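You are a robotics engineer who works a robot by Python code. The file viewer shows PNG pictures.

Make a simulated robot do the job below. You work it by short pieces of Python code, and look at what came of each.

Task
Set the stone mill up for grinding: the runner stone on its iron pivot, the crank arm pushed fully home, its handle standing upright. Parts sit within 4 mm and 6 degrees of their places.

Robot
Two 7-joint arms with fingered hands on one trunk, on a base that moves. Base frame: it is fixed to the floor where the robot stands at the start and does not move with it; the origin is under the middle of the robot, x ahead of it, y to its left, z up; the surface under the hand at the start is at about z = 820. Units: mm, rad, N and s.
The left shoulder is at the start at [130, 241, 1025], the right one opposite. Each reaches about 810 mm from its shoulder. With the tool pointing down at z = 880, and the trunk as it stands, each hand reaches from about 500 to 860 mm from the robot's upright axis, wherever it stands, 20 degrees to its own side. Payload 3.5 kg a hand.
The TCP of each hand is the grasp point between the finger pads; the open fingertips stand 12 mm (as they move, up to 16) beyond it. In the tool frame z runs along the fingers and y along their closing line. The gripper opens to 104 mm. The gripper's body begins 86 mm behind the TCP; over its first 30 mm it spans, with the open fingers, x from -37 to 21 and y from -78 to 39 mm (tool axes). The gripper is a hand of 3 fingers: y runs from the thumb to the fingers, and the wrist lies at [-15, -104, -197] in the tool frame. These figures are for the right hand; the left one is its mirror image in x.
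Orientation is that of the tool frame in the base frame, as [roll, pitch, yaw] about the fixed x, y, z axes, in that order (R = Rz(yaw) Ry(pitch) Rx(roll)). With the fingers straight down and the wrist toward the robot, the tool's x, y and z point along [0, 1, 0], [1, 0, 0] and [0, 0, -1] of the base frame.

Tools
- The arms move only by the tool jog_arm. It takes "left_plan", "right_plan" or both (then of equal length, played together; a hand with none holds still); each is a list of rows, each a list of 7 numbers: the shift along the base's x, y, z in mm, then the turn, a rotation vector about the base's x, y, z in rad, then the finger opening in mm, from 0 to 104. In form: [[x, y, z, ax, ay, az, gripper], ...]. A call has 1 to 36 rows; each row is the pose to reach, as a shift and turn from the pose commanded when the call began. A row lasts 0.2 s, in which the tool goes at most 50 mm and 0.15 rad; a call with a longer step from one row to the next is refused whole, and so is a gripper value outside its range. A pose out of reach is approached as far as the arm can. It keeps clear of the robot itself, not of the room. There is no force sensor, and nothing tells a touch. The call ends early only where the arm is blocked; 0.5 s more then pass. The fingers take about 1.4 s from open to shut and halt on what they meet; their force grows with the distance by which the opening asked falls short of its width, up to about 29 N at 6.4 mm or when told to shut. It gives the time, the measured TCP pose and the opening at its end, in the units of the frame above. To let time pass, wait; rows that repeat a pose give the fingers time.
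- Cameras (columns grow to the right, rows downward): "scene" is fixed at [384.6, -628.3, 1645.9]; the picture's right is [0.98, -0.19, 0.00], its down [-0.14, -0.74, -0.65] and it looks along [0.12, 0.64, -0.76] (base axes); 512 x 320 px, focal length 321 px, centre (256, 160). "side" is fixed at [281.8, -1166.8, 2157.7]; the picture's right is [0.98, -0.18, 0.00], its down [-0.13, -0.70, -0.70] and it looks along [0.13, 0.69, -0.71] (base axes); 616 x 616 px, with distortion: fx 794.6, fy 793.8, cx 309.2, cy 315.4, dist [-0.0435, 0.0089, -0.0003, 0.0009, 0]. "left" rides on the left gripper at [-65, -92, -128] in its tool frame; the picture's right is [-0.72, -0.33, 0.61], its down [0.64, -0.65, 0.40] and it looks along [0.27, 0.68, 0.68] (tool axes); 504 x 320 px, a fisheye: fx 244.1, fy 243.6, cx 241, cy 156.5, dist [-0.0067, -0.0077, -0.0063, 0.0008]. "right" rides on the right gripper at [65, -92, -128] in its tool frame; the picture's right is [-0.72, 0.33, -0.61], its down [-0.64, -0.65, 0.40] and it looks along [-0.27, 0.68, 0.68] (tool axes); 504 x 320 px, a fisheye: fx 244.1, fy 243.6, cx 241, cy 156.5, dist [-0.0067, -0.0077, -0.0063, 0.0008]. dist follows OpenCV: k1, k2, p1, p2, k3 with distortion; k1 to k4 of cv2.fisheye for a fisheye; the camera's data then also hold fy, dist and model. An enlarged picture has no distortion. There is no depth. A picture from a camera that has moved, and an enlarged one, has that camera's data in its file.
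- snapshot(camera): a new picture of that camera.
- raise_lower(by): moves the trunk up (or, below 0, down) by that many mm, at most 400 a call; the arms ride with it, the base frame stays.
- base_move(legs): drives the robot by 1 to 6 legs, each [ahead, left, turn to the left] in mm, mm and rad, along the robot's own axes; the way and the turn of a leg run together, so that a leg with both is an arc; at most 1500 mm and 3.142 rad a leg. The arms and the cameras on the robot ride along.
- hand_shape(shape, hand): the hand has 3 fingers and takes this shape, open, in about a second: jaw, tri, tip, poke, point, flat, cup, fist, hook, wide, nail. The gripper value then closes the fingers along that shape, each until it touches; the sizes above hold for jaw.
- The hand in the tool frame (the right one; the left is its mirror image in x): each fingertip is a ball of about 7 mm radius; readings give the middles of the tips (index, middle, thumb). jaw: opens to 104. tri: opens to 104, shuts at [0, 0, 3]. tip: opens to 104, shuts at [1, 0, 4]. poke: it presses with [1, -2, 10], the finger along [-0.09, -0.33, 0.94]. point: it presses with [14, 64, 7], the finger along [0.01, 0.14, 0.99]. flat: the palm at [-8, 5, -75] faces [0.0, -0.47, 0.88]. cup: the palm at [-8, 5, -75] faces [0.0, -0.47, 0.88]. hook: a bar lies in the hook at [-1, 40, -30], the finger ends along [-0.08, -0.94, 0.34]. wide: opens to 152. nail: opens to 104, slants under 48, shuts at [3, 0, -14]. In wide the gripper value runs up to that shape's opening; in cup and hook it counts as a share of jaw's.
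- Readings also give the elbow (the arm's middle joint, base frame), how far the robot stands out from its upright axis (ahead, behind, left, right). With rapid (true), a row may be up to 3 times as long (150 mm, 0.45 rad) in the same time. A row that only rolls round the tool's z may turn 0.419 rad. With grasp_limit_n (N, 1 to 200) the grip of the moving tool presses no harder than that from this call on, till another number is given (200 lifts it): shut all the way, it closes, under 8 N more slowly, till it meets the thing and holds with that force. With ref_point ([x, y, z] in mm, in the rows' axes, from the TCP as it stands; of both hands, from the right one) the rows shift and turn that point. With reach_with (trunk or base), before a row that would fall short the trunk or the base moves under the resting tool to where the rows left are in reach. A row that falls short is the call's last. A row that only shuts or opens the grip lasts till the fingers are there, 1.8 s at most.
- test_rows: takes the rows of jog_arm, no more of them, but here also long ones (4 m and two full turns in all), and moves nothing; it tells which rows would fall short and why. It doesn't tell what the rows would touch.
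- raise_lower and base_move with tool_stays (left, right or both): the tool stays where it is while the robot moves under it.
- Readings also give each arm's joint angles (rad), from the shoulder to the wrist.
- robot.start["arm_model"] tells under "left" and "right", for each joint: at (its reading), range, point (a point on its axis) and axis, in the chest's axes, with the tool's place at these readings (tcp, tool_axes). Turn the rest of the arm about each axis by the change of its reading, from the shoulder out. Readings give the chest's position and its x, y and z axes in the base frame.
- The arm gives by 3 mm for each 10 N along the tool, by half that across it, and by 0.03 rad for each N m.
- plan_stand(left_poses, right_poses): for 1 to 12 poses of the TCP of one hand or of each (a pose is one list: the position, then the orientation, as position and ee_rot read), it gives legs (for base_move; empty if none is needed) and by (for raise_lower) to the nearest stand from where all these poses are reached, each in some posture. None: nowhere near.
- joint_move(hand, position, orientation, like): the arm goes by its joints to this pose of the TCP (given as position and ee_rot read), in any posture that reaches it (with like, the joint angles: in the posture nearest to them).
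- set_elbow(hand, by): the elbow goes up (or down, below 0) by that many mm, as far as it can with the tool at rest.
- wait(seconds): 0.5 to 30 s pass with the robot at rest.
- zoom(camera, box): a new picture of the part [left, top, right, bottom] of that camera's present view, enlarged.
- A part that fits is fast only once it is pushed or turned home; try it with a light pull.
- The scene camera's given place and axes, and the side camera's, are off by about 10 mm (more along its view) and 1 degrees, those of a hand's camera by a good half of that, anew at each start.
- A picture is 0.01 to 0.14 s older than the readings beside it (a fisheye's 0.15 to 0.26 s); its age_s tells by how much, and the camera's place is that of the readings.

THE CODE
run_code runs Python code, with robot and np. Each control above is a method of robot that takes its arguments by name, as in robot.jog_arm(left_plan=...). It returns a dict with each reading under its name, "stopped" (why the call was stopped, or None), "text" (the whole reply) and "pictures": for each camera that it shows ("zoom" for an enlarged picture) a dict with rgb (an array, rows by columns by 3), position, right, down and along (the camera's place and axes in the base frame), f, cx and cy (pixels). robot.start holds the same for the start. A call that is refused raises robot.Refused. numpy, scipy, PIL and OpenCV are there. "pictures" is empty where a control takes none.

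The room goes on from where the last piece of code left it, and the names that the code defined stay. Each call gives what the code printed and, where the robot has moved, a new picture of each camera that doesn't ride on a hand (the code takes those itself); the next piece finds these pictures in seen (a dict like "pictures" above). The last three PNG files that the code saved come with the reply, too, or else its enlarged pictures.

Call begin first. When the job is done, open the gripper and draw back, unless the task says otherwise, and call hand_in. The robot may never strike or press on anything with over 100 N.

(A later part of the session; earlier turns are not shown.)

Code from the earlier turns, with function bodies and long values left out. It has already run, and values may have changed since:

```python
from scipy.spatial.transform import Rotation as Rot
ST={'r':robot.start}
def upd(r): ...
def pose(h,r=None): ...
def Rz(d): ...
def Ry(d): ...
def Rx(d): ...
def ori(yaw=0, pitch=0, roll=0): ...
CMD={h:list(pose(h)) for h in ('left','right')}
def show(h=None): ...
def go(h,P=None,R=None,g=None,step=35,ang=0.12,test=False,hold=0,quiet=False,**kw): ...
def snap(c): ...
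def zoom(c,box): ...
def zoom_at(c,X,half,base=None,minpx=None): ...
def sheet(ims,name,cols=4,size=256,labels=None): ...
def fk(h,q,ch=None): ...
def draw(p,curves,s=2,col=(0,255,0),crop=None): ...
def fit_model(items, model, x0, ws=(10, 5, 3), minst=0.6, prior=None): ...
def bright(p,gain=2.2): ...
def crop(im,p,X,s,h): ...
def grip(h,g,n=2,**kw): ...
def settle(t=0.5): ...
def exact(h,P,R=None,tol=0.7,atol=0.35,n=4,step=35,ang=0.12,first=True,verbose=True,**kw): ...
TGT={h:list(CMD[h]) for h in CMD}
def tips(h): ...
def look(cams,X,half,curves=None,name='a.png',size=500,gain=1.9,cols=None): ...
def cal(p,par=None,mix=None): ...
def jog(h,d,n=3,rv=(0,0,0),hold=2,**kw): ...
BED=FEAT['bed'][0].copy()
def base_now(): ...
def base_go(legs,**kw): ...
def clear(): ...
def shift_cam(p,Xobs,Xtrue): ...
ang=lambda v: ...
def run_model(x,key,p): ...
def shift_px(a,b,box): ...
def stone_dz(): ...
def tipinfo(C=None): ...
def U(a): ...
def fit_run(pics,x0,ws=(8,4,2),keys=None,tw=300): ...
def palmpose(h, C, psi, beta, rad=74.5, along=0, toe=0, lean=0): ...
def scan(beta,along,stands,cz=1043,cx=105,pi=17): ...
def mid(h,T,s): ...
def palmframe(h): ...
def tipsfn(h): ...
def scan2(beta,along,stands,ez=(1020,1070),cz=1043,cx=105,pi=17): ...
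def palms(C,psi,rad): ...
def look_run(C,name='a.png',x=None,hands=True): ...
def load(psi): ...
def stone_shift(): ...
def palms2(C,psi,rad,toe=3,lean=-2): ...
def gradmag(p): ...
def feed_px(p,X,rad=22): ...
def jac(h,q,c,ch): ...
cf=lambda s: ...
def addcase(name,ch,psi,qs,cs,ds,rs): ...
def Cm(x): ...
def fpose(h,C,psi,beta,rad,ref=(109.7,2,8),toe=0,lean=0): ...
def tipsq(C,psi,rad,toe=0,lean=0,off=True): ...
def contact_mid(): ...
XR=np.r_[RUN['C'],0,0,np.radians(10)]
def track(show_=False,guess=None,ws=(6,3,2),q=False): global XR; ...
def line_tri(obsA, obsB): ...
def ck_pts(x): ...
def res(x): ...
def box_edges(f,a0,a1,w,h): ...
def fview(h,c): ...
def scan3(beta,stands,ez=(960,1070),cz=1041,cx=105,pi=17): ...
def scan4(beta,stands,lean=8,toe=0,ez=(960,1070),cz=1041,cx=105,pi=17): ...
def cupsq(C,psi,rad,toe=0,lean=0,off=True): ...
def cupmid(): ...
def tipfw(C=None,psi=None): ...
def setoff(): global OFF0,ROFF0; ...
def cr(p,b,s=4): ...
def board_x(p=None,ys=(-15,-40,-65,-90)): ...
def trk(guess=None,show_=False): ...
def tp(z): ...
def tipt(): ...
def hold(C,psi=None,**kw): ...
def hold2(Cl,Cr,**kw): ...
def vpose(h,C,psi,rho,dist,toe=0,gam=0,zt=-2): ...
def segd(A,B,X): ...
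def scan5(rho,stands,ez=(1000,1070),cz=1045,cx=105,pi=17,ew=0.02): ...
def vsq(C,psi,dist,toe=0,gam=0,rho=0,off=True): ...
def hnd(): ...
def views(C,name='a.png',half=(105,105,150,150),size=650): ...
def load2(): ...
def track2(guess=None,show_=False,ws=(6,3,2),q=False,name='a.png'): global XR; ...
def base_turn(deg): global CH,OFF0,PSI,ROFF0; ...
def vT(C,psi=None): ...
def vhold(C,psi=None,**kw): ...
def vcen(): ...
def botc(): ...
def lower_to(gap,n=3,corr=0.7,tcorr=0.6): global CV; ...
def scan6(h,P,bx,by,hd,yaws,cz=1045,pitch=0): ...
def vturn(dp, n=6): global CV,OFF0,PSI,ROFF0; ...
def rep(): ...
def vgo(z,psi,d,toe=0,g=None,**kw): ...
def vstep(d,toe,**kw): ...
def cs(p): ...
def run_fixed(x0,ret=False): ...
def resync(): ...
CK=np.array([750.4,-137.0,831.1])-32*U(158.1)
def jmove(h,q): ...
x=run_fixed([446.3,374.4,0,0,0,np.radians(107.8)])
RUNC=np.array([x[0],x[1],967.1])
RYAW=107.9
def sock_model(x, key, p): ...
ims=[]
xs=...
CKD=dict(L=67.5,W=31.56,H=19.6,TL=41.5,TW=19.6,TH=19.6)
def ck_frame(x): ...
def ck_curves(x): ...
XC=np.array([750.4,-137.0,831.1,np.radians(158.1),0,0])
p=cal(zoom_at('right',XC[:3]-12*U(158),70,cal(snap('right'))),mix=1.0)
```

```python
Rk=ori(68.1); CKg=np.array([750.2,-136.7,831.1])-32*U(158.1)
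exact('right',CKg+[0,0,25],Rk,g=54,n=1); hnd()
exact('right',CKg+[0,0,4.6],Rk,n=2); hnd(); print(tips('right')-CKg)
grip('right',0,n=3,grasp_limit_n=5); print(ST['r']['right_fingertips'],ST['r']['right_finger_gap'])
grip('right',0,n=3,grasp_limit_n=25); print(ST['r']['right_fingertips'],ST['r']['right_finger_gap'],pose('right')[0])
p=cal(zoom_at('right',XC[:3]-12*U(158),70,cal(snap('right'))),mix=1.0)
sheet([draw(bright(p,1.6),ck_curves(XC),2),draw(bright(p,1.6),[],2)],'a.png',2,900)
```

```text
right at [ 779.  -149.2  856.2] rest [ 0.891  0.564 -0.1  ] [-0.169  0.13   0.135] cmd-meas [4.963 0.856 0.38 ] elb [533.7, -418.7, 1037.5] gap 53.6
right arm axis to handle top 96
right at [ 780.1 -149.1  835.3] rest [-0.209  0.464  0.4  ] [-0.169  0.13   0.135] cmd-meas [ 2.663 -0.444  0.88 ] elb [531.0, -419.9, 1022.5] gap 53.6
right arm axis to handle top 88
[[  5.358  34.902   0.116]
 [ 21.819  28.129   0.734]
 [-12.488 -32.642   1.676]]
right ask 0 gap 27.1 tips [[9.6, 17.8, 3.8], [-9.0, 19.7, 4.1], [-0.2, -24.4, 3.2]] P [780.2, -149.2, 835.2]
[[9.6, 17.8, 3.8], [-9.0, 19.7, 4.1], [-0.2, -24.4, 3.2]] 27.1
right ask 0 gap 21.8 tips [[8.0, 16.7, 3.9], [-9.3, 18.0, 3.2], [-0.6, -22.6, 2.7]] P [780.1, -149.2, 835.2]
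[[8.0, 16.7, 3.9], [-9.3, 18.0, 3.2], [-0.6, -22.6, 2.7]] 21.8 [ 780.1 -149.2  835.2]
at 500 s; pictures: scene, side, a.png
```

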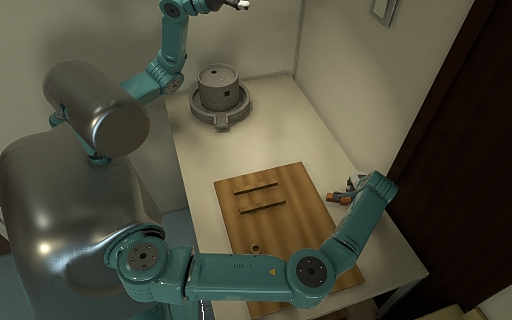

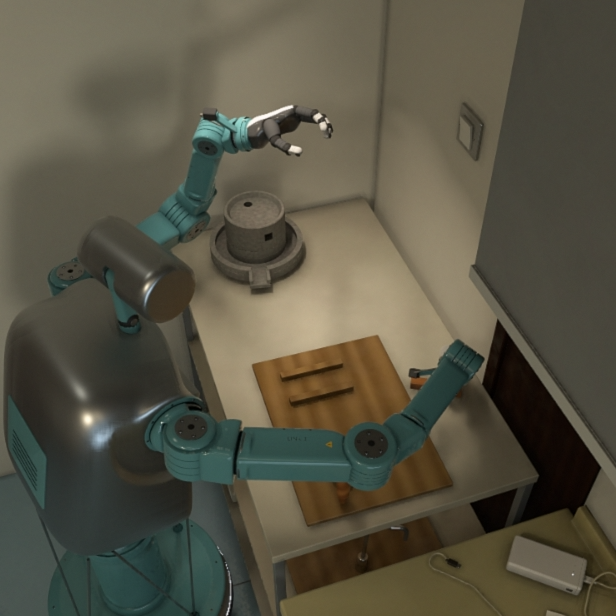

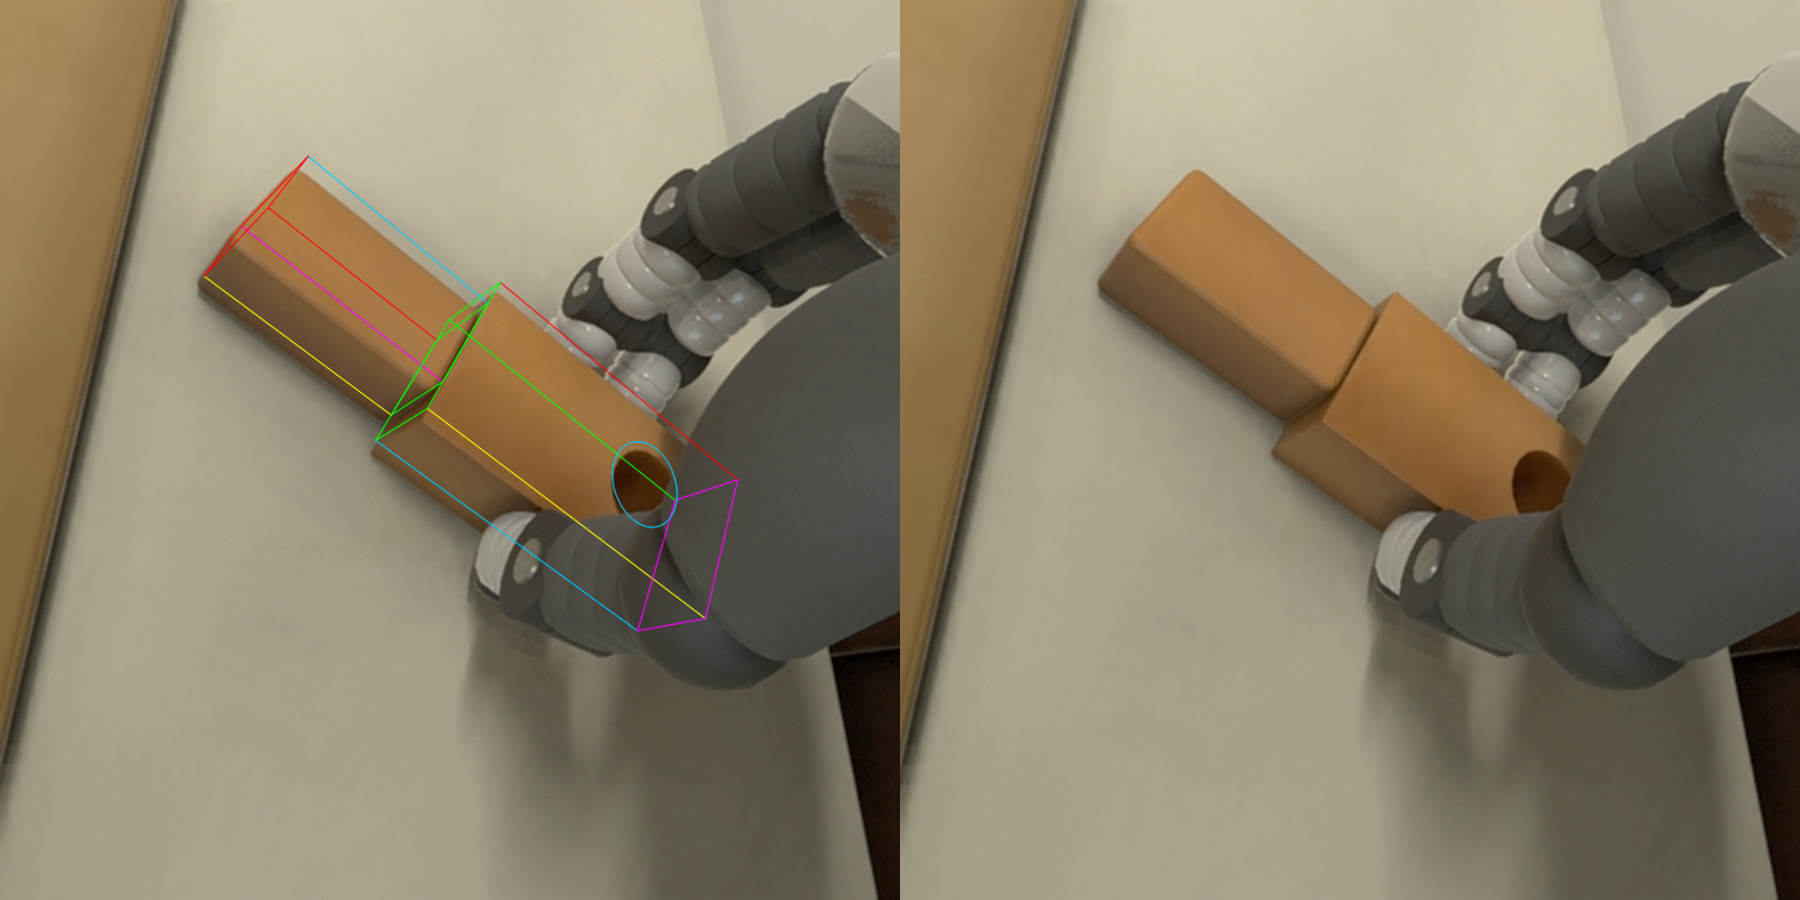

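```python
def ck_model(x,key,p):
    f=ck_frame(x); W=CKD['W']/2; H=CKD['H']/2; T=CKD['TW']/2-0.3; TL=CKD['TL']
    seg=lambda A,B,n=14: np.linspace(f(*A),f(*B),n)
    if key=='hole': return np.array([f(-45.6+8.3*np.cos(t),8.3*np.sin(t),H) for t in np.radians(np.linspace(-140,50,20))])
    return {'bfar':lambda:seg((-2,-W,H),(-45,-W,H),20),'bnear':lambda:seg((-2,W,H),(-30,W,H)),'bbot':lambda:seg((-2,W,-H),(-28,W,-H)),
            'sh1':lambda:seg((0,W-0.7,H),(0,T+1,H),5),'sh2':lambda:seg((0,-W+0.7,H),(0,-T-1,H),5),'shv':lambda:seg((0,W,H-2),(0,W,-H+2),10),
            'shb':lambda:seg((0,W-0.7,-H),(0,T+1.5,-H),5),
            'tfar':lambda:seg((3,-T,T),(TL-3,-T,T),20),'tbot':lambda:seg((3,T,-T),(TL-3,T,-T),20),'tnear':lambda:seg((3,T,T),(TL-3,T,T),12),
            'tend':lambda:seg((TL-0.2,-T+2,T-0.3),(TL-0.2,T-2,T-0.3),10),'tendv':lambda:seg((TL-0.2,T-0.3,T-2),(TL-0.2,T-0.3,-T+2),10)}[key]()
CKEYS=['bfar','bnear','bbot','sh1','sh2','shv','shb','tfar','tbot','tend','tendv','hole']
def ck_fit(x0,keys=CKEYS,ws=(10,5,3),pw=(0,0,0,0,0,0),name=None,p=None):
    x0=np.array(x0,float)
    if p is None: p=cal(zoom_at('right',ck_frame(x0)(-3,0,0),52,cal(snap('right'))),mix=1.0)
    x,e=fit_model([(p,k) for k in keys],ck_model,x0,ws=ws,minst=0.4,prior=lambda x:(x-x0)*np.array(pw))
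    print('   crank',np.round(x[:3],2),'yaw %.2f pitch %.2f roll %.2f res %.2f'%(*np.degrees(x[3:]),e))
    if name: sheet([draw(bright(p,1.6),[ck_model(x,k,p) for k in keys],2)],name,1,900)
    return x
def ck_R(x): return Rz(np.degrees(x[3]))@Ry(-np.degrees(x[4]))@Rx(np.degrees(x[5]))
def ck_rel(x):
    P,R=pose('right'); return R.T@(x[:3]-P),R.T@ck_R(x)
def ck_pred(rel):
    P,R=pose('right'); Rc_=R@rel[1]; e=Rot.from_matrix(Rc_).as_euler('xyz'); return np.r_[P+R@rel[0],e[2]%(2*np.pi),-e[1],e[0]]
x0=XC.copy(); x0[:3]+=-2.5*U(68.1)
xa=ck_fit(x0,ws=(14,7,3),pw=(0,0,30,0,3000,3000))
xb=ck_fit(xa,ws=(4,3),name='b.png'); print(ck_rel(xa)[0],ck_rel(xb)[0])
CREL=ck_rel(xb)
jog('right',[0,0,12],n=3,hold=0); jog('right',[0,0,70],n=4,hold=2)
xb=ck_fit(ck_pred(CREL),name='a.png'); CREL=ck_rel(xb); print(CREL[0],ST['r']['right_fingertips'])
```

```text
crank [ 748.53 -140.29  832.84] yaw 158.81 pitch -0.00 roll 0.00 res 0.41
   crank [ 748.57 -140.29  832.77] yaw 158.51 pitch -0.38 roll 0.89 res 0.23
[32.607 -3.591  2.31 ] [32.568 -3.581  2.382]
right P [ 778.9 -148.1  846.5] cmd-meas [ 3.863 -1.444  1.68 ] rot [-0.127  0.236  0.135] gap 21.5
right P [ 780.3 -149.   917. ] cmd-meas [ 2.463 -0.544  1.18 ] rot [-0.127  0.236  0.135] gap 21.5
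   crank [ 749.2  -139.71  913.4 ] yaw 157.88 pitch -1.70 roll 0.30 res 0.20
[32.322 -3.068  3.495] [[7.8, 17.8, 4.2], [-9.3, 18.0, 3.2], [-0.6, -22.6, 2.7]]
at 503 s; pictures: scene, side, b.png, a.png
```

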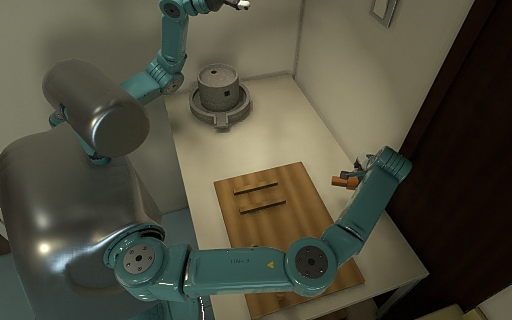

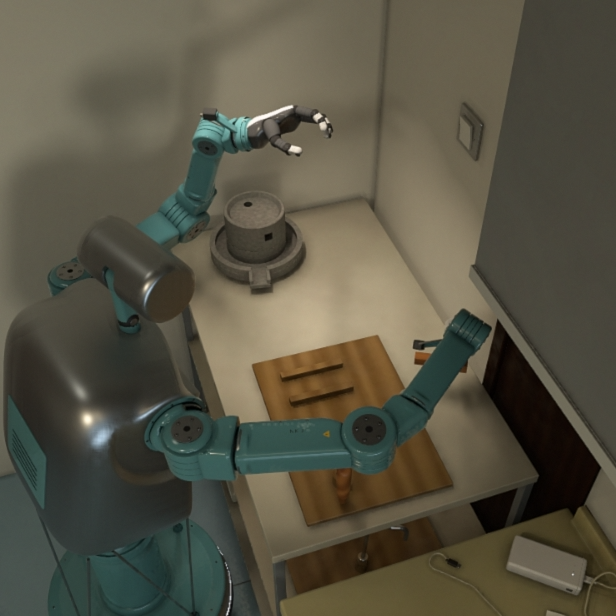

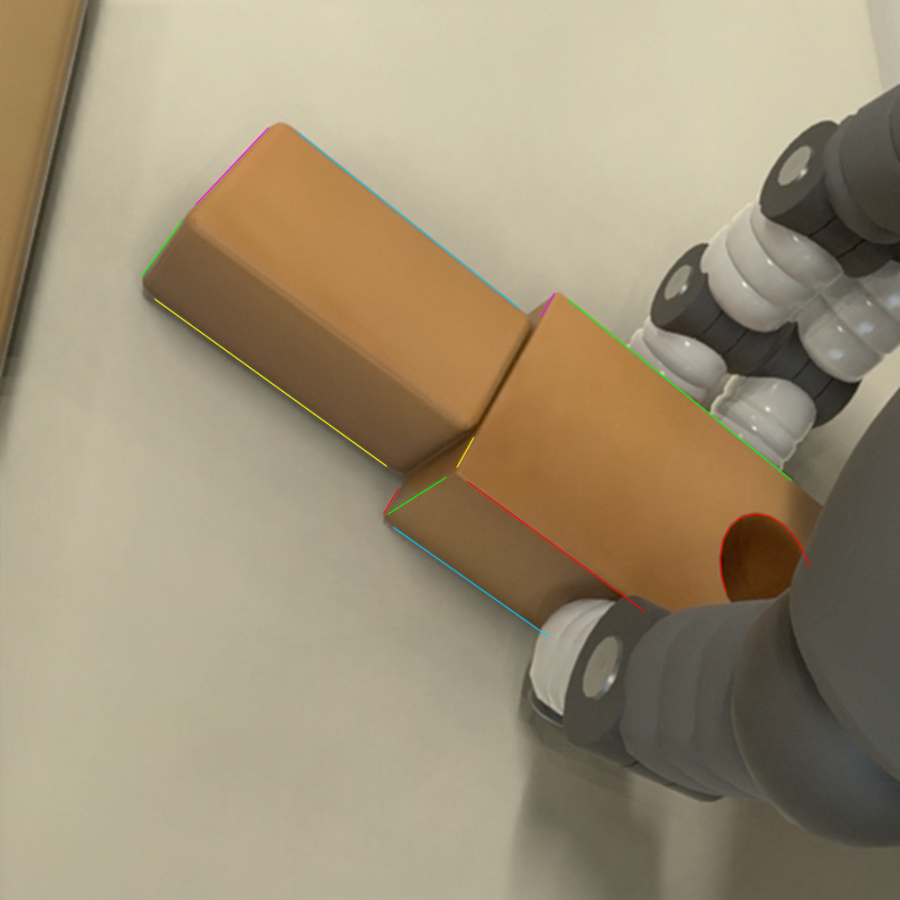

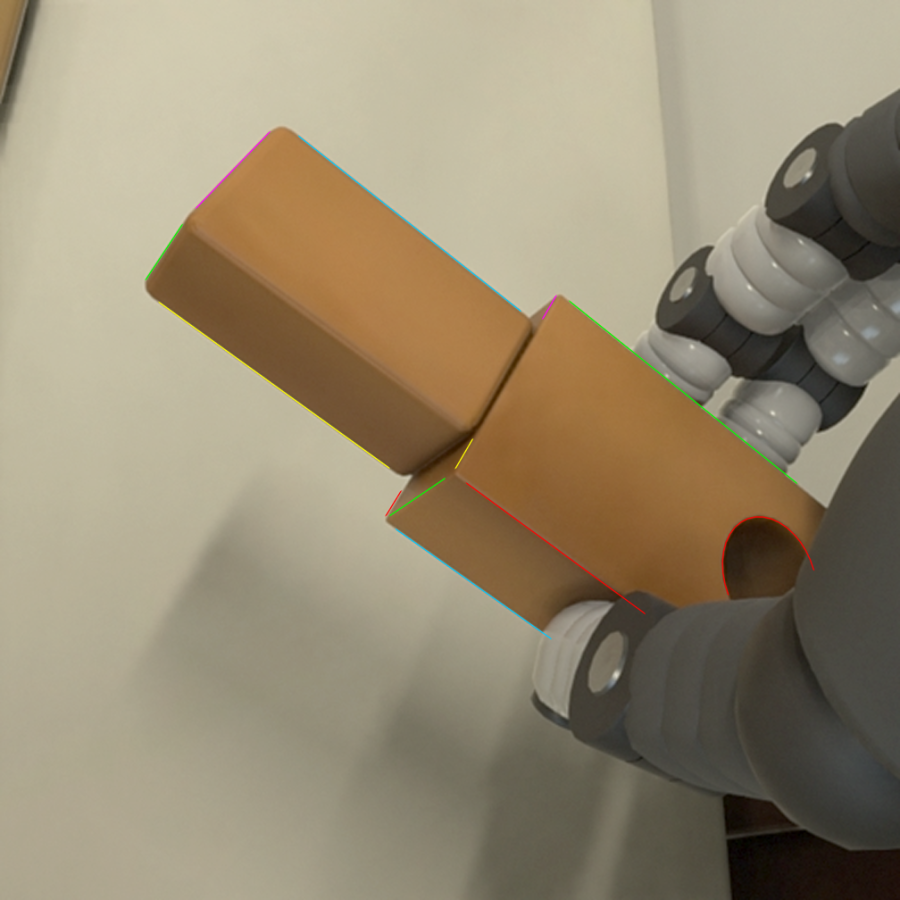

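```python
jog('right',[0,0,80],n=4,hold=0); hnd()
b,hd=base_now(); HD=47; D=Rz(hd-HD)
Ppre=BED+195*U(288); Ppre[2]=995
go('right',b+D@(Ppre-b),D@ori(18.1),step=25,ang=0.1,hold=1); hnd()
base_go([[0,0,np.radians(HD-hd)]]); settle(0.5)
xb=ck_fit(ck_pred(CREL)); print(ck_rel(xb)[0])
look(['scene','side'],xb[:3],150,lambda p:ck_curves(xb),'a.png',800)
```

```text
right P [ 780.9 -146.2  997.2] cmd-meas [ 1.863 -3.344  0.98 ] rot [-0.127  0.236  0.135] gap 21.5
right arm axis to handle top 149
right P [608.4 -21.9 992.4] err [-3.418  1.467 -2.6  ] rerr(deg) [-0.091 -0.429 -0.194] gap 21.5 elb [509.1, -309.5, 1169.3] q [2.311, 0.344, -1.682, 1.614, 1.349, -1.71, 1.709]
t 507.4 base [22.3, -183.5, 0.429] out [648.0, 240.0, 370.0, 377.0] chest [118.0, -140.7, 1050.0]
right arm axis to handle top 208
time: 509.2
left P [ 398.2  219.9 1361.3] err [ 0.431 -0.253 -0.2  ] rerr(deg) [ 0. -0.  0.] gap 49.2 elb [86.4, 329.2, 1053.3] q [1.801, 0.25, -0.41, 1.695, 1.045, -1.004, 1.595]
right P [503.1 188.5 992.6] err [-3.72   0.035 -2.6  ] rerr(deg) [ 0.082 -0.431 -0.194] gap 21.5 elb [519.2, -112.6, 1169.1] q [2.311, 0.346, -1.682, 1.614, 1.349, -1.71, 1.705]
t 509.2 base [23.3, -185.5, 0.825] out [648.0, 240.0, 370.0, 377.0] chest [93.7, -110.6, 1050.3]
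left wall clearance {'sh': 301, 'el': 62, 'wr': 137, 'cam': 231, 'tips': 253}
   crank [489.9  218.05 989.19] yaw 108.49 pitch -1.59 roll 0.52 res 0.23
[32.228 -3.503  3.186]
at 510 s; pictures: scene, side, a.png
```

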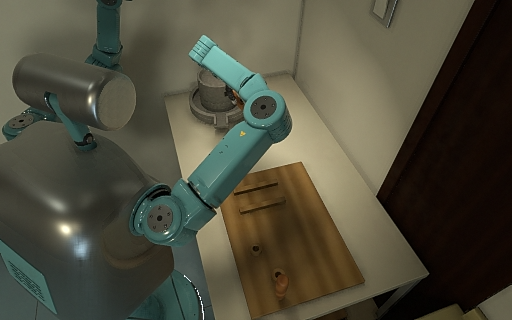

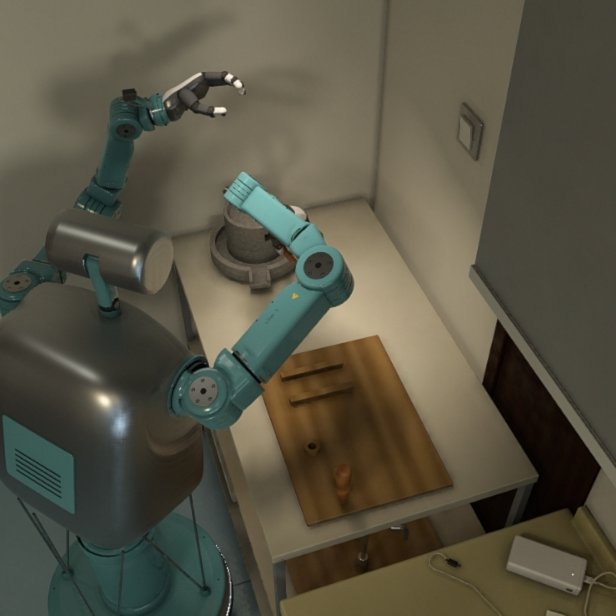

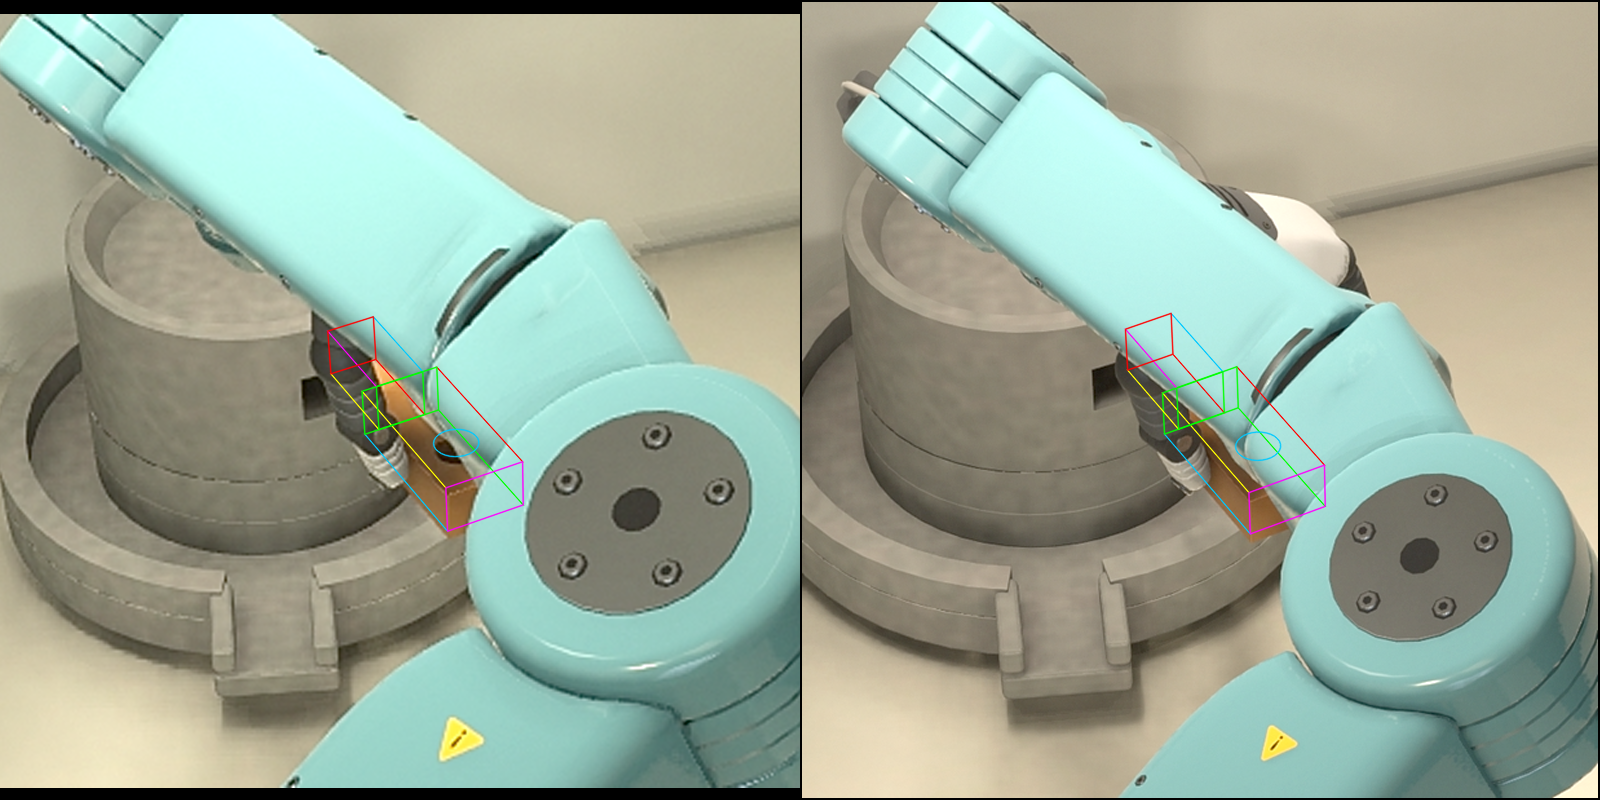

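```python
CREL=(np.array([32.4,-2.5,4.1]),ck_rel(np.r_[0,0,0,np.radians(ang(pose('right')[1][:,0])),0,0])[1])
SD=U(288.1); SOCK=RUNC+74.5*SD; SOCK[2]=931.7
def ck_target(gap,dl=0,dz=0,pitch=0,yaw=0,roll=0):
    # gap: tenon tip to the socket's mouth; dl: to the left as seen along the tenon
    Rc_=Rz(108.1+yaw)@Ry(-pitch)@Rx(roll); tip=SOCK+gap*SD+dl*U(198.1)+[0,0,dz]; O=tip-Rc_[:,0]*CKD['TL']
    R=Rc_@CREL[1].T; return O-R@CREL[0],R
exact('right',*ck_target(40),n=2,step=20); show('right')
xb=ck_pred(CREL)
look(['scene','side'],xb[:3],90,lambda p:ck_curves(xb),'a.png',800)
look(['scene','side'],xb[:3],90,None,'b.png',800)
p=cal(zoom_at('right',SOCK+15*SD,105,cal(snap('right'))),mix=1.0); XR=np.r_[RUNC,0,0,np.radians(108.05)]
xs=np.array([np.radians(288.1),931.7,21,21])
sheet([draw(bright(p,1.6),ck_curves(xb)+[run_model(XR,k,p) for k in [('in',0,360),('floor',0,360),('feed',0,1)]]+[sock_model(xs,k,p) for k in 'lrtb'],2)],'c.png',1,1000)
```

```text
right at [507.1 195.1 935.4] rest [0.059 0.906 0.514] [-0.181  0.001  0.04 ] cmd-meas [5.274 1.794 2.375] elb [526.0, -103.5, 1139.4] gap 21.1
right P [507.1 195.1 935.4] err [-5.274 -1.794 -2.375] rerr(deg) [ 0.116 -0.318 -0.027] gap 21.1 elb [526.0, -103.5, 1139.4] q [2.206, 0.346, -1.728, 1.651, 1.255, -1.651, 1.773]
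t 512.6 base [23.3, -185.5, 0.825] out [656.0, 240.0, 370.0, 378.0] chest [93.8, -110.6, 1050.3]
Traceback (most recent call last):
  File "code149", line 11, in <module>
    p=cal(zoom_at('right',SOCK+15*SD,105,cal(snap('right'))),mix=1.0); XR=np.r_[RUNC,0,0,np.radians(108.05)]
          ~~~~~~~^^^^^^^^^^^^^^^^^^^^^^^^^^^^^^^^^^^^^^^^^^^
  File "code7", line 12, in zoom_at
    return zoom(c,[u-hw,v-h,u+hw,v+h])
  File "code5", line 58, in zoom
    r=robot.zoom(camera=c,box=[float(b) for b in box]); p=dict(r['pictures']['zoom']); p['cam']=c
Refused: -0.155181771335549 is not a number from 0 to 320
at 513 s; pictures: scene, side, a.png, b.png
```

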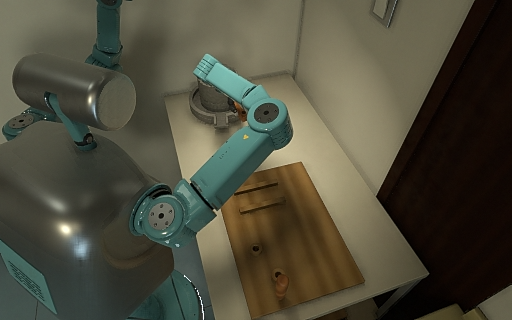

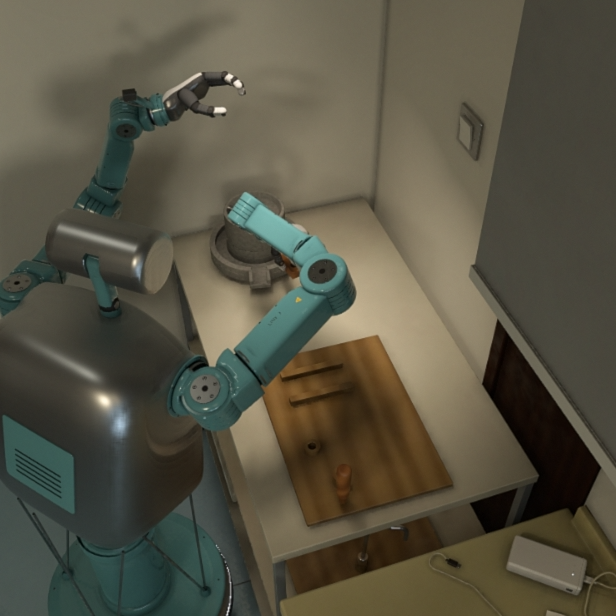

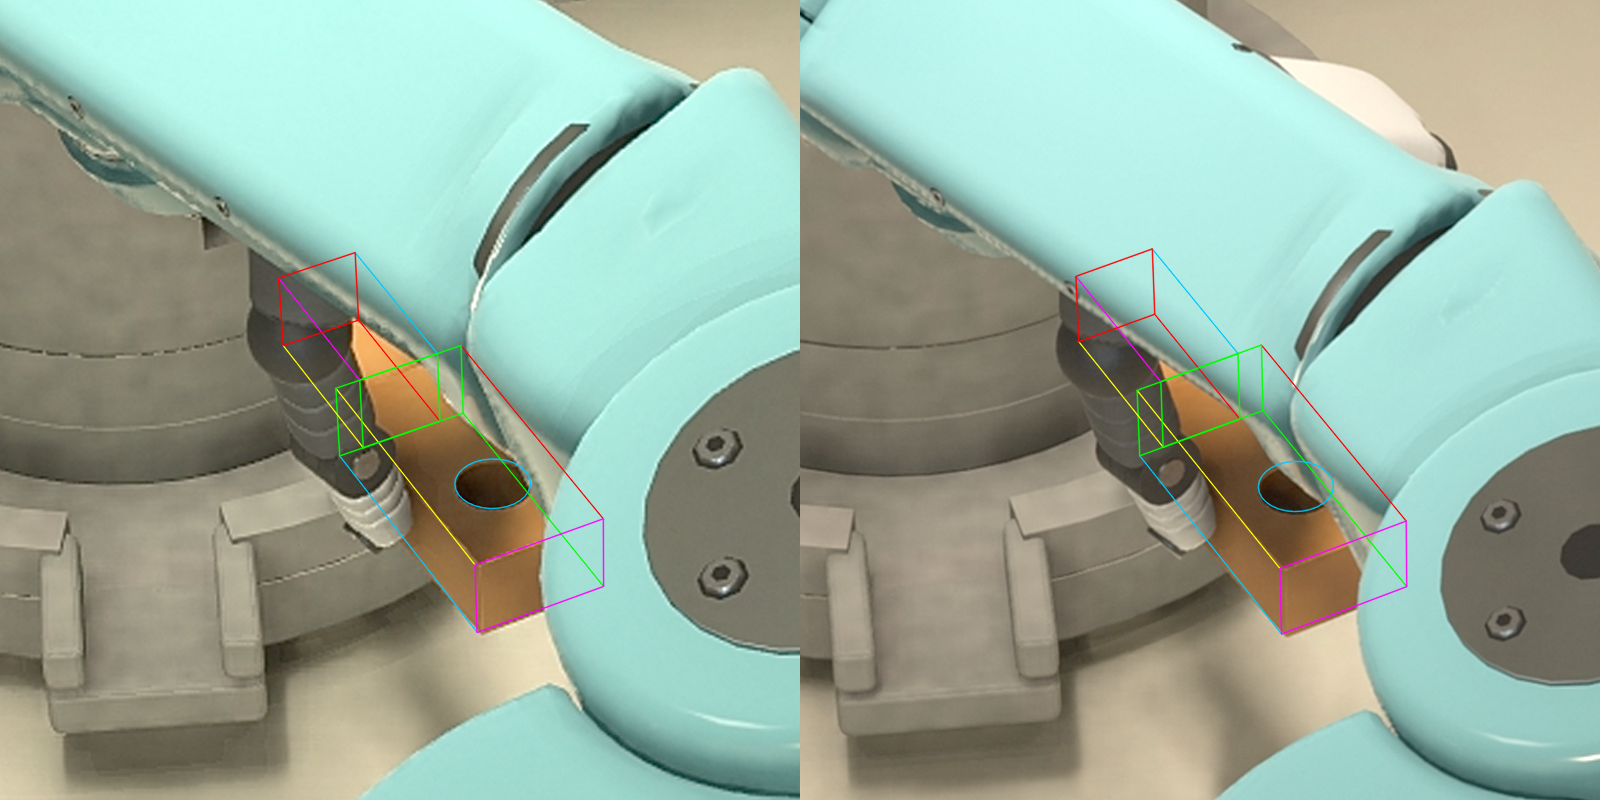

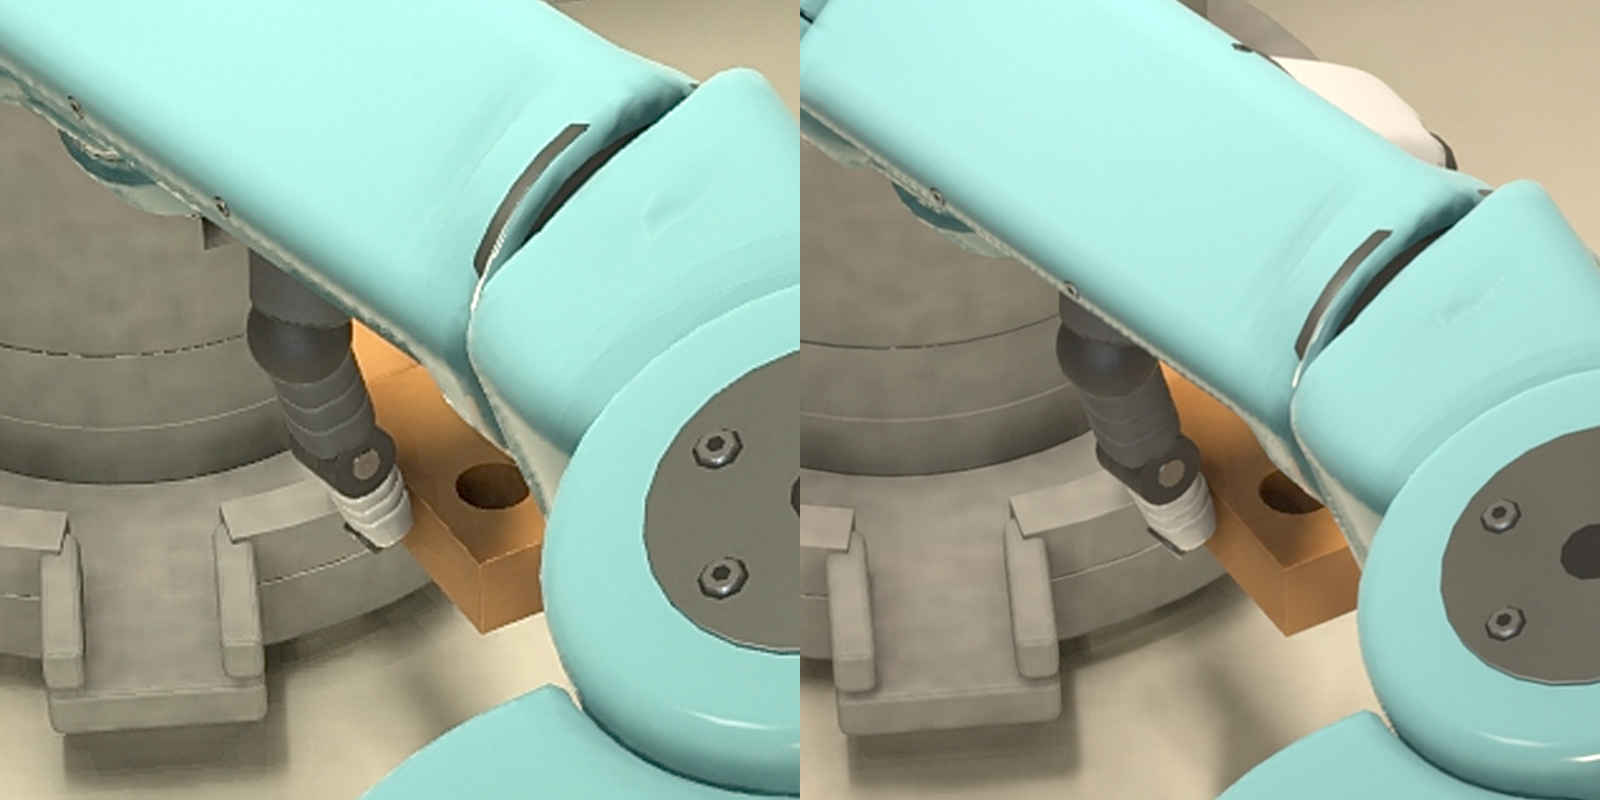

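```python
_zoom0=zoom
def zoom(c,box):
    W,H={'scene':(512,320),'side':(616,616)}.get(c,(504,320)); l,t,r,b_=box
    w=min(r-l,W); h=min(b_-t,H); l=min(max(l,0),W-w); t=min(max(t,0),H-h)
    return _zoom0(c,[l,t,l+w,t+h])
XR=np.r_[RUNC,0,0,np.radians(108.05)]; XS=np.array([np.radians(288.1),931.7,21,21])
p=cal(zoom_at('right',SOCK+15*SD,105,cal(snap('right'))),mix=1.0)
sheet([draw(bright(p,1.6),ck_curves(xb)+[run_model(XR,k,p) for k in [('in',0,360),('floor',0,360),('feed',0,1)]]+[sock_model(XS,k,p) for k in 'lrtb'],2)],'c.png',1,1000)
p=cal(snap('right'),mix=1.0)
sheet([draw(bright(p,1.6),ck_curves(xb)+[run_model(XR,k,p) for k in [('in',0,360),('floor',0,360),('feed',0,1)]]+[sock_model(XS,k,p) for k in 'lrtb'],2)],'b.png',1,1000)
```

```text
at 513 s; pictures: c.png, b.png
```

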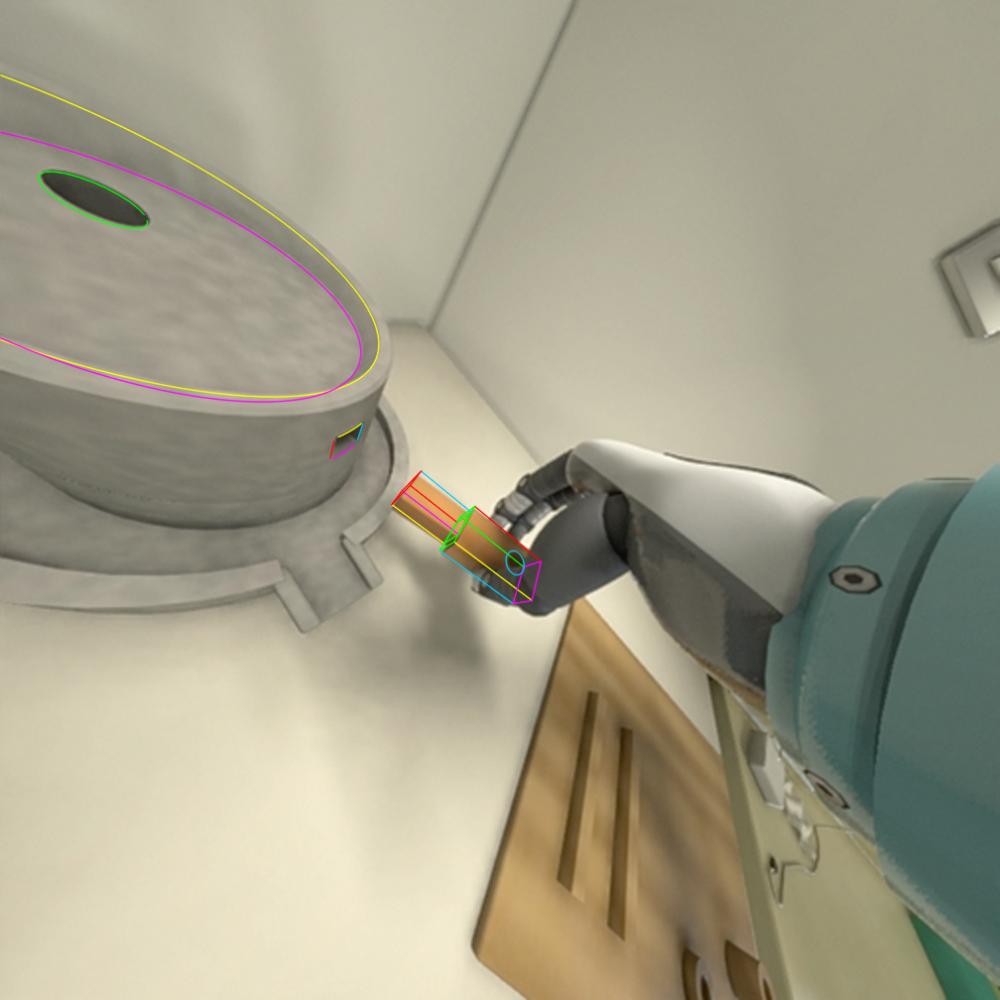

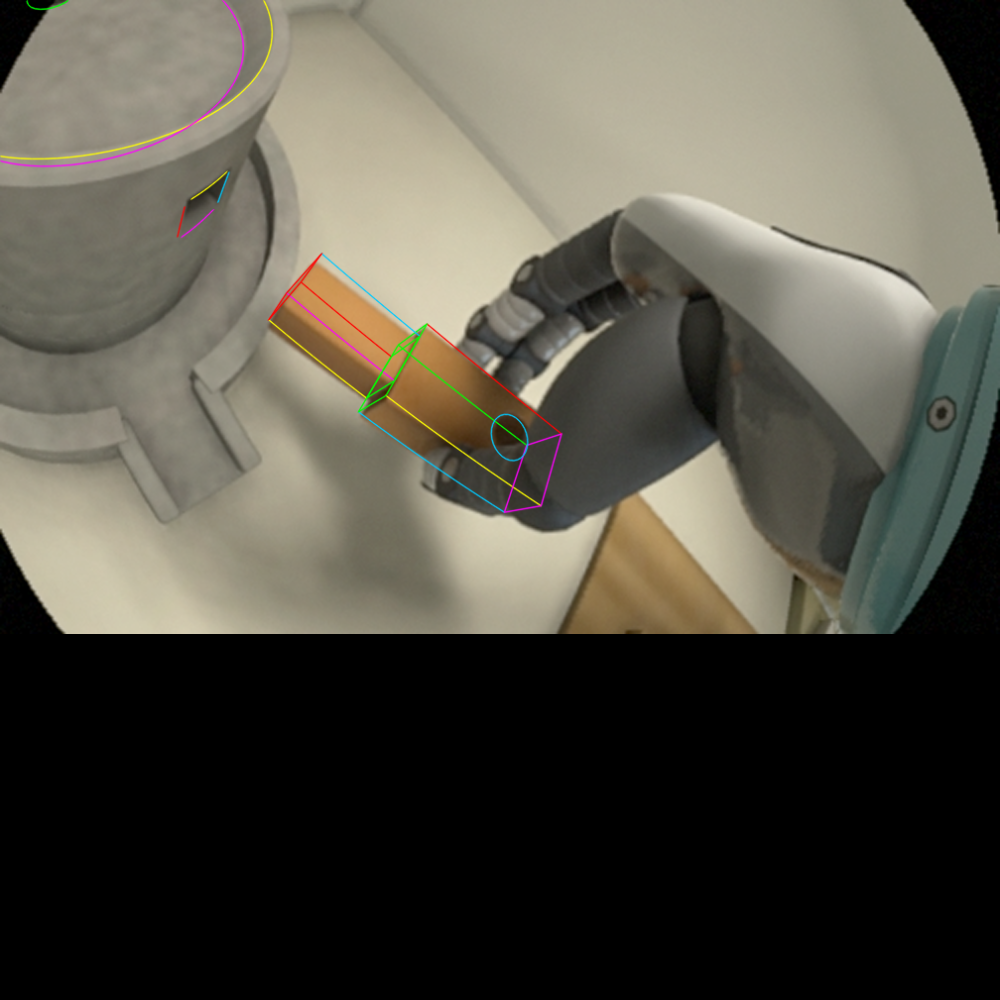

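```python
def ck_model2(x,key,p):
    if key in CKEYS or key=='tnear': return ck_model(x,key,p)
    f=ck_frame(x); W=CKD['W']/2; H=CKD['H']/2; L=CKD['L']; seg=lambda A,B,n=12: np.linspace(f(*A),f(*B),n)
    if key=='hole2': return np.array([f(-45.6+8.3*np.cos(t),8.3*np.sin(t),H) for t in np.radians(np.linspace(30,200,20))])
    return {'rbot':lambda:seg((-L,W-1.5,-H),(-L,2,-H)),'rtop':lambda:seg((-L,W-1.5,H),(-L,2,H)),'rv':lambda:seg((-L,W,H-2),(-L,W,-H+2)),
            'nbot':lambda:seg((-L+2,W,-H),(-43,W,-H)),'ntop':lambda:seg((-L+2,W,H),(-36,W,H))}[key]()
FKEYS=['rbot','rtop','rv','nbot','ntop','hole2']
def right_on_runner(name=None):
    # picture of the right camera, with its place corrected by the runner seen in it
    base=cal(snap('right'),mix=1.0); p=cal(zoom_at('right',RUNC+10*SD,80,base),mix=1.0); a=ang(np.array(p['position'])-RUNC)
    mdl=lambda x,key,p: run_model([x[0],x[1],x[2],0,0,np.radians(RYAW)],key,p)
    keys=[('in',0,357),('floor',a+100,a+260),('feed',0,1)]
    x,e=fit_model([(p,k) for k in keys],mdl,RUNC,ws=(8,4,2),minst=0.4)
    print('   runner by right cam - known',np.round(x-RUNC,2),'res %.2f'%e)
    if name: sheet([draw(bright(p,1.6),[mdl(x,k,p) for k in keys],2)],name,1,900)
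    return x,base
def tip_err(x):
    tip=ck_frame(x)(CKD['TL'],0,0); d=tip-SOCK
    print('   tip: gap %.1f left %.2f up %.2f | yaw %.2f pitch %.2f roll %.2f'%(d@SD,d@U(ang(SD)-90),d[2],(np.degrees(x[3])-ang(-SD)+180)%360-180,np.degrees(x[4]),np.degrees(x[5]))); return np.array([d@SD,d@U(ang(SD)-90),d[2]])
RYAW=108.05
xo,base=right_on_runner('c.png')
pr=cal(zoom_at('right',ck_frame(xb)(-3,0,0),52,base),mix=1.0); prs=shift_cam(pr,xo,RUNC)
pf=[cal(zoom_at(c,ck_frame(xb)(-50,0,0),40,cal(snap(c)))) for c in ('scene','side')]
x1=ck_fit(xb,p=prs,ws=(14,7,3)); tip_err(x1)
items=[(prs,k) for k in CKEYS]+[(p,k) for p in pf for k in FKEYS]
x2,e=fit_model(items,ck_model2,(x1+xb)/2,ws=(10,5,3),minst=0.3); print(x2[:3],np.degrees(x2[3:]),e); tip_err(x2)
sheet([draw(bright(prs,1.6),[ck_model2(x2,k,prs) for k in CKEYS],2)]+[crop(draw(bright(p,1.8),[ck_model2(x2,k,p) for k in FKEYS],3),p,ck_frame(x2)(-50,0,0),3,300) for p in pf],'a.png',3,660)
```

```text
runner by right cam - known [0.85 0.68 0.46] res 0.19
   crank [492.2  223.61 931.78] yaw 109.85 pitch -1.31 roll 0.44 res 0.23
   tip: gap 41.5 left 4.44 up -0.87 | yaw 1.75 pitch -1.31 roll 0.44
[492.602 223.536 931.213] [110.609  -0.02    0.593] 0.4862722627608444
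   tip: gap 41.7 left 4.63 up -0.50 | yaw 2.51 pitch -0.02 roll 0.59
at 513 s; pictures: c.png, a.png
```

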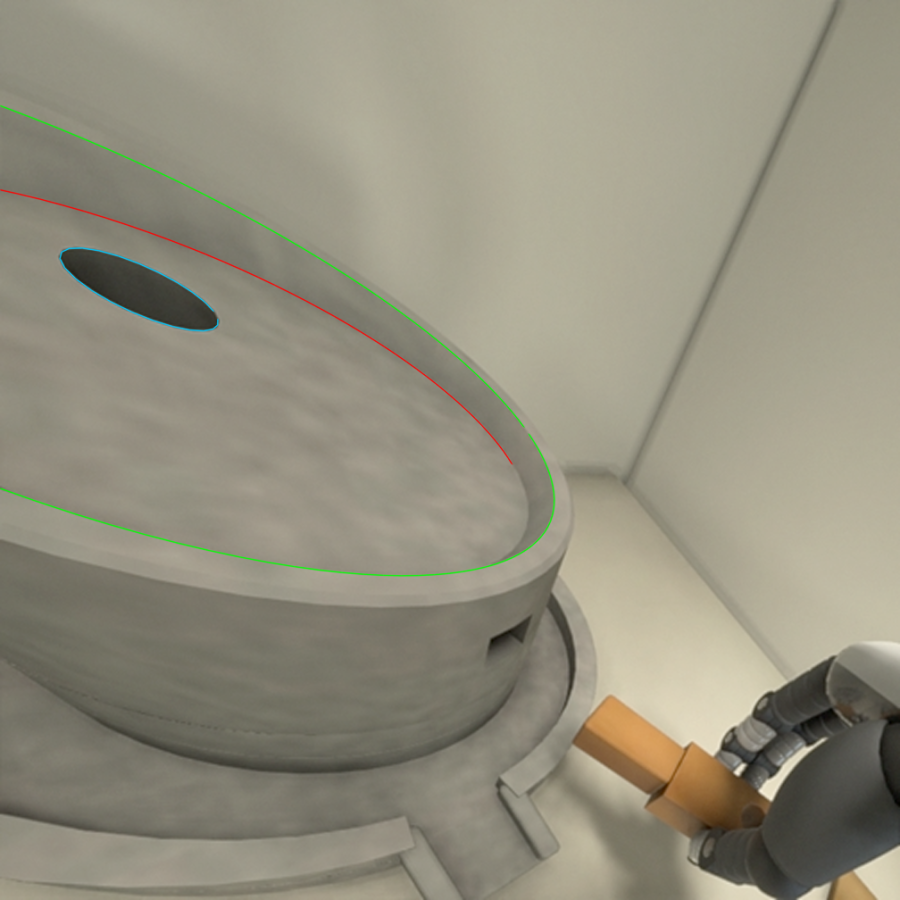

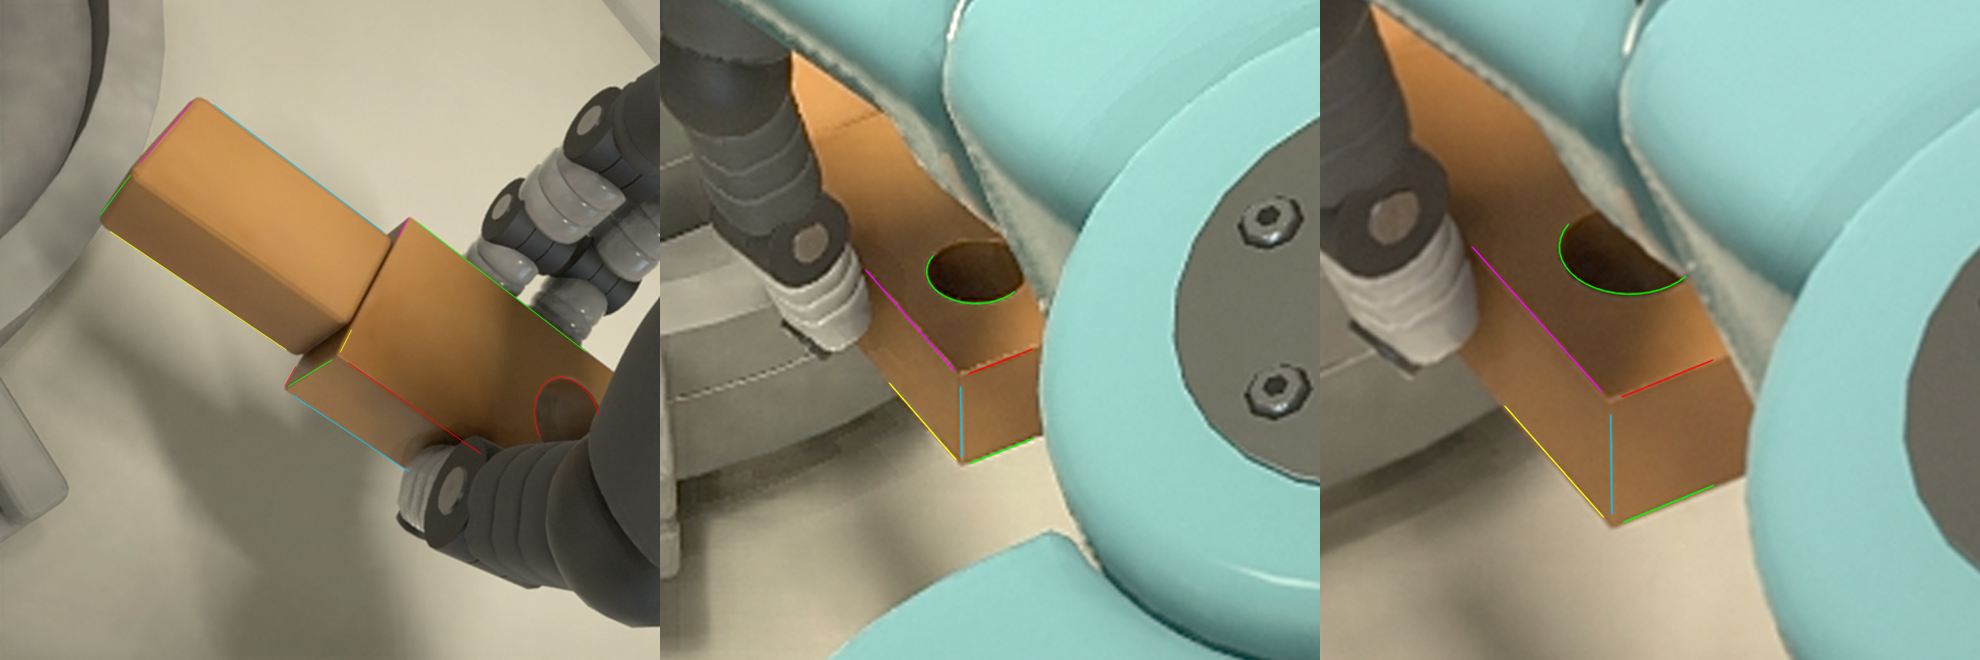

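```python
BIAS=x2-x1; print(BIAS)
def ck_meas(name=None,keys=CKEYS,q=False):
    global CREL1,XK,XO
    xo,base=right_on_runner(); XO=xo
    x0=ck_pred(CREL1); pr=cal(zoom_at('right',ck_frame(x0)(5,0,0),52,base),mix=1.0)
    x=ck_fit(x0,p=pr,keys=keys,ws=(10,5,3),pw=(0,0,0,0,60,60)); CREL1=ck_rel(x)
    if name: sheet([draw(bright(pr,1.7),[ck_model(x,k,pr) for k in keys]+[sock_model(XS,k,pr)+(xo-RUNC) for k in 'lrtb'],2),draw(bright(pr,1.7),[],2)],name,2,800)
    XK=x+BIAS; XK[:3]+=RUNC-xo; print('   rel',np.round(CREL1[0],2),'cmd-meas',np.round(CMD['right'][0]-pose('right')[0],1))
    return tip_err(XK)
def ck_move(gap,dl=0,dz=0,rot=1.0,k=1.0,n=3,hold=1):
    # relative move from the last measured crank pose XK
    tip=ck_frame(XK)(CKD['TL'],0,0); d=tip-SOCK; L=U(ang(SD)-90)
    sh=(gap-d@SD)*SD+k*(dl-d@L)*L+np.array([0,0,k*(dz-d[2])])
    rv=rot*Rot.from_matrix(Rz(ang(-SD))@ck_R(XK).T).as_rotvec(); arm=pose('right')[0]-tip
    jog('right',sh+Rot.from_rotvec(rv).apply(arm)-arm,n=n,rv=rv,hold=hold)
xs1=x1.copy(); xs1[:3]+=xo-RUNC; CREL1=ck_rel(xs1); XK=x2.copy()
ck_move(15,n=4); ck_meas()
ck_move(4,n=3,rot=0.7); ck_meas('a.png')
```

```text
[ 0.407 -0.077 -0.57   0.013  0.023  0.003]
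right P [501.2 221.1 934.2] cmd-meas [4.252 1.421 4.088] rot [-0.093  0.247 -0.132] gap 21.1
   runner by right cam - known [ 1.24  1.14 -0.4 ] res 0.17
   crank [488.41 250.85 930.99] yaw 107.50 pitch -1.25 roll -0.63 res 0.38
   rel [32.09 -4.31  3.17] cmd-meas [4.3 1.4 4.1]
   tip: gap 15.3 left -0.41 up -0.85 | yaw 0.15 pitch 0.04 roll -0.48
right P [497.9 230.4 935.7] cmd-meas [3.528 2.723 3.452] rot [-0.114  0.588  0.16 ] gap 20.8
   runner by right cam - known [ 1.11  0.51 -0.09] res 0.19
   crank [485.8  260.64 932.25] yaw 106.22 pitch -1.51 roll -0.54 res 0.23
   rel [32.36 -3.74  3.36] cmd-meas [3.5 2.7 3.5]
   tip: gap 4.7 left -2.21 up -0.09 | yaw -1.12 pitch -0.22 roll -0.39
at 515 s; pictures: scene, side, a.png
```

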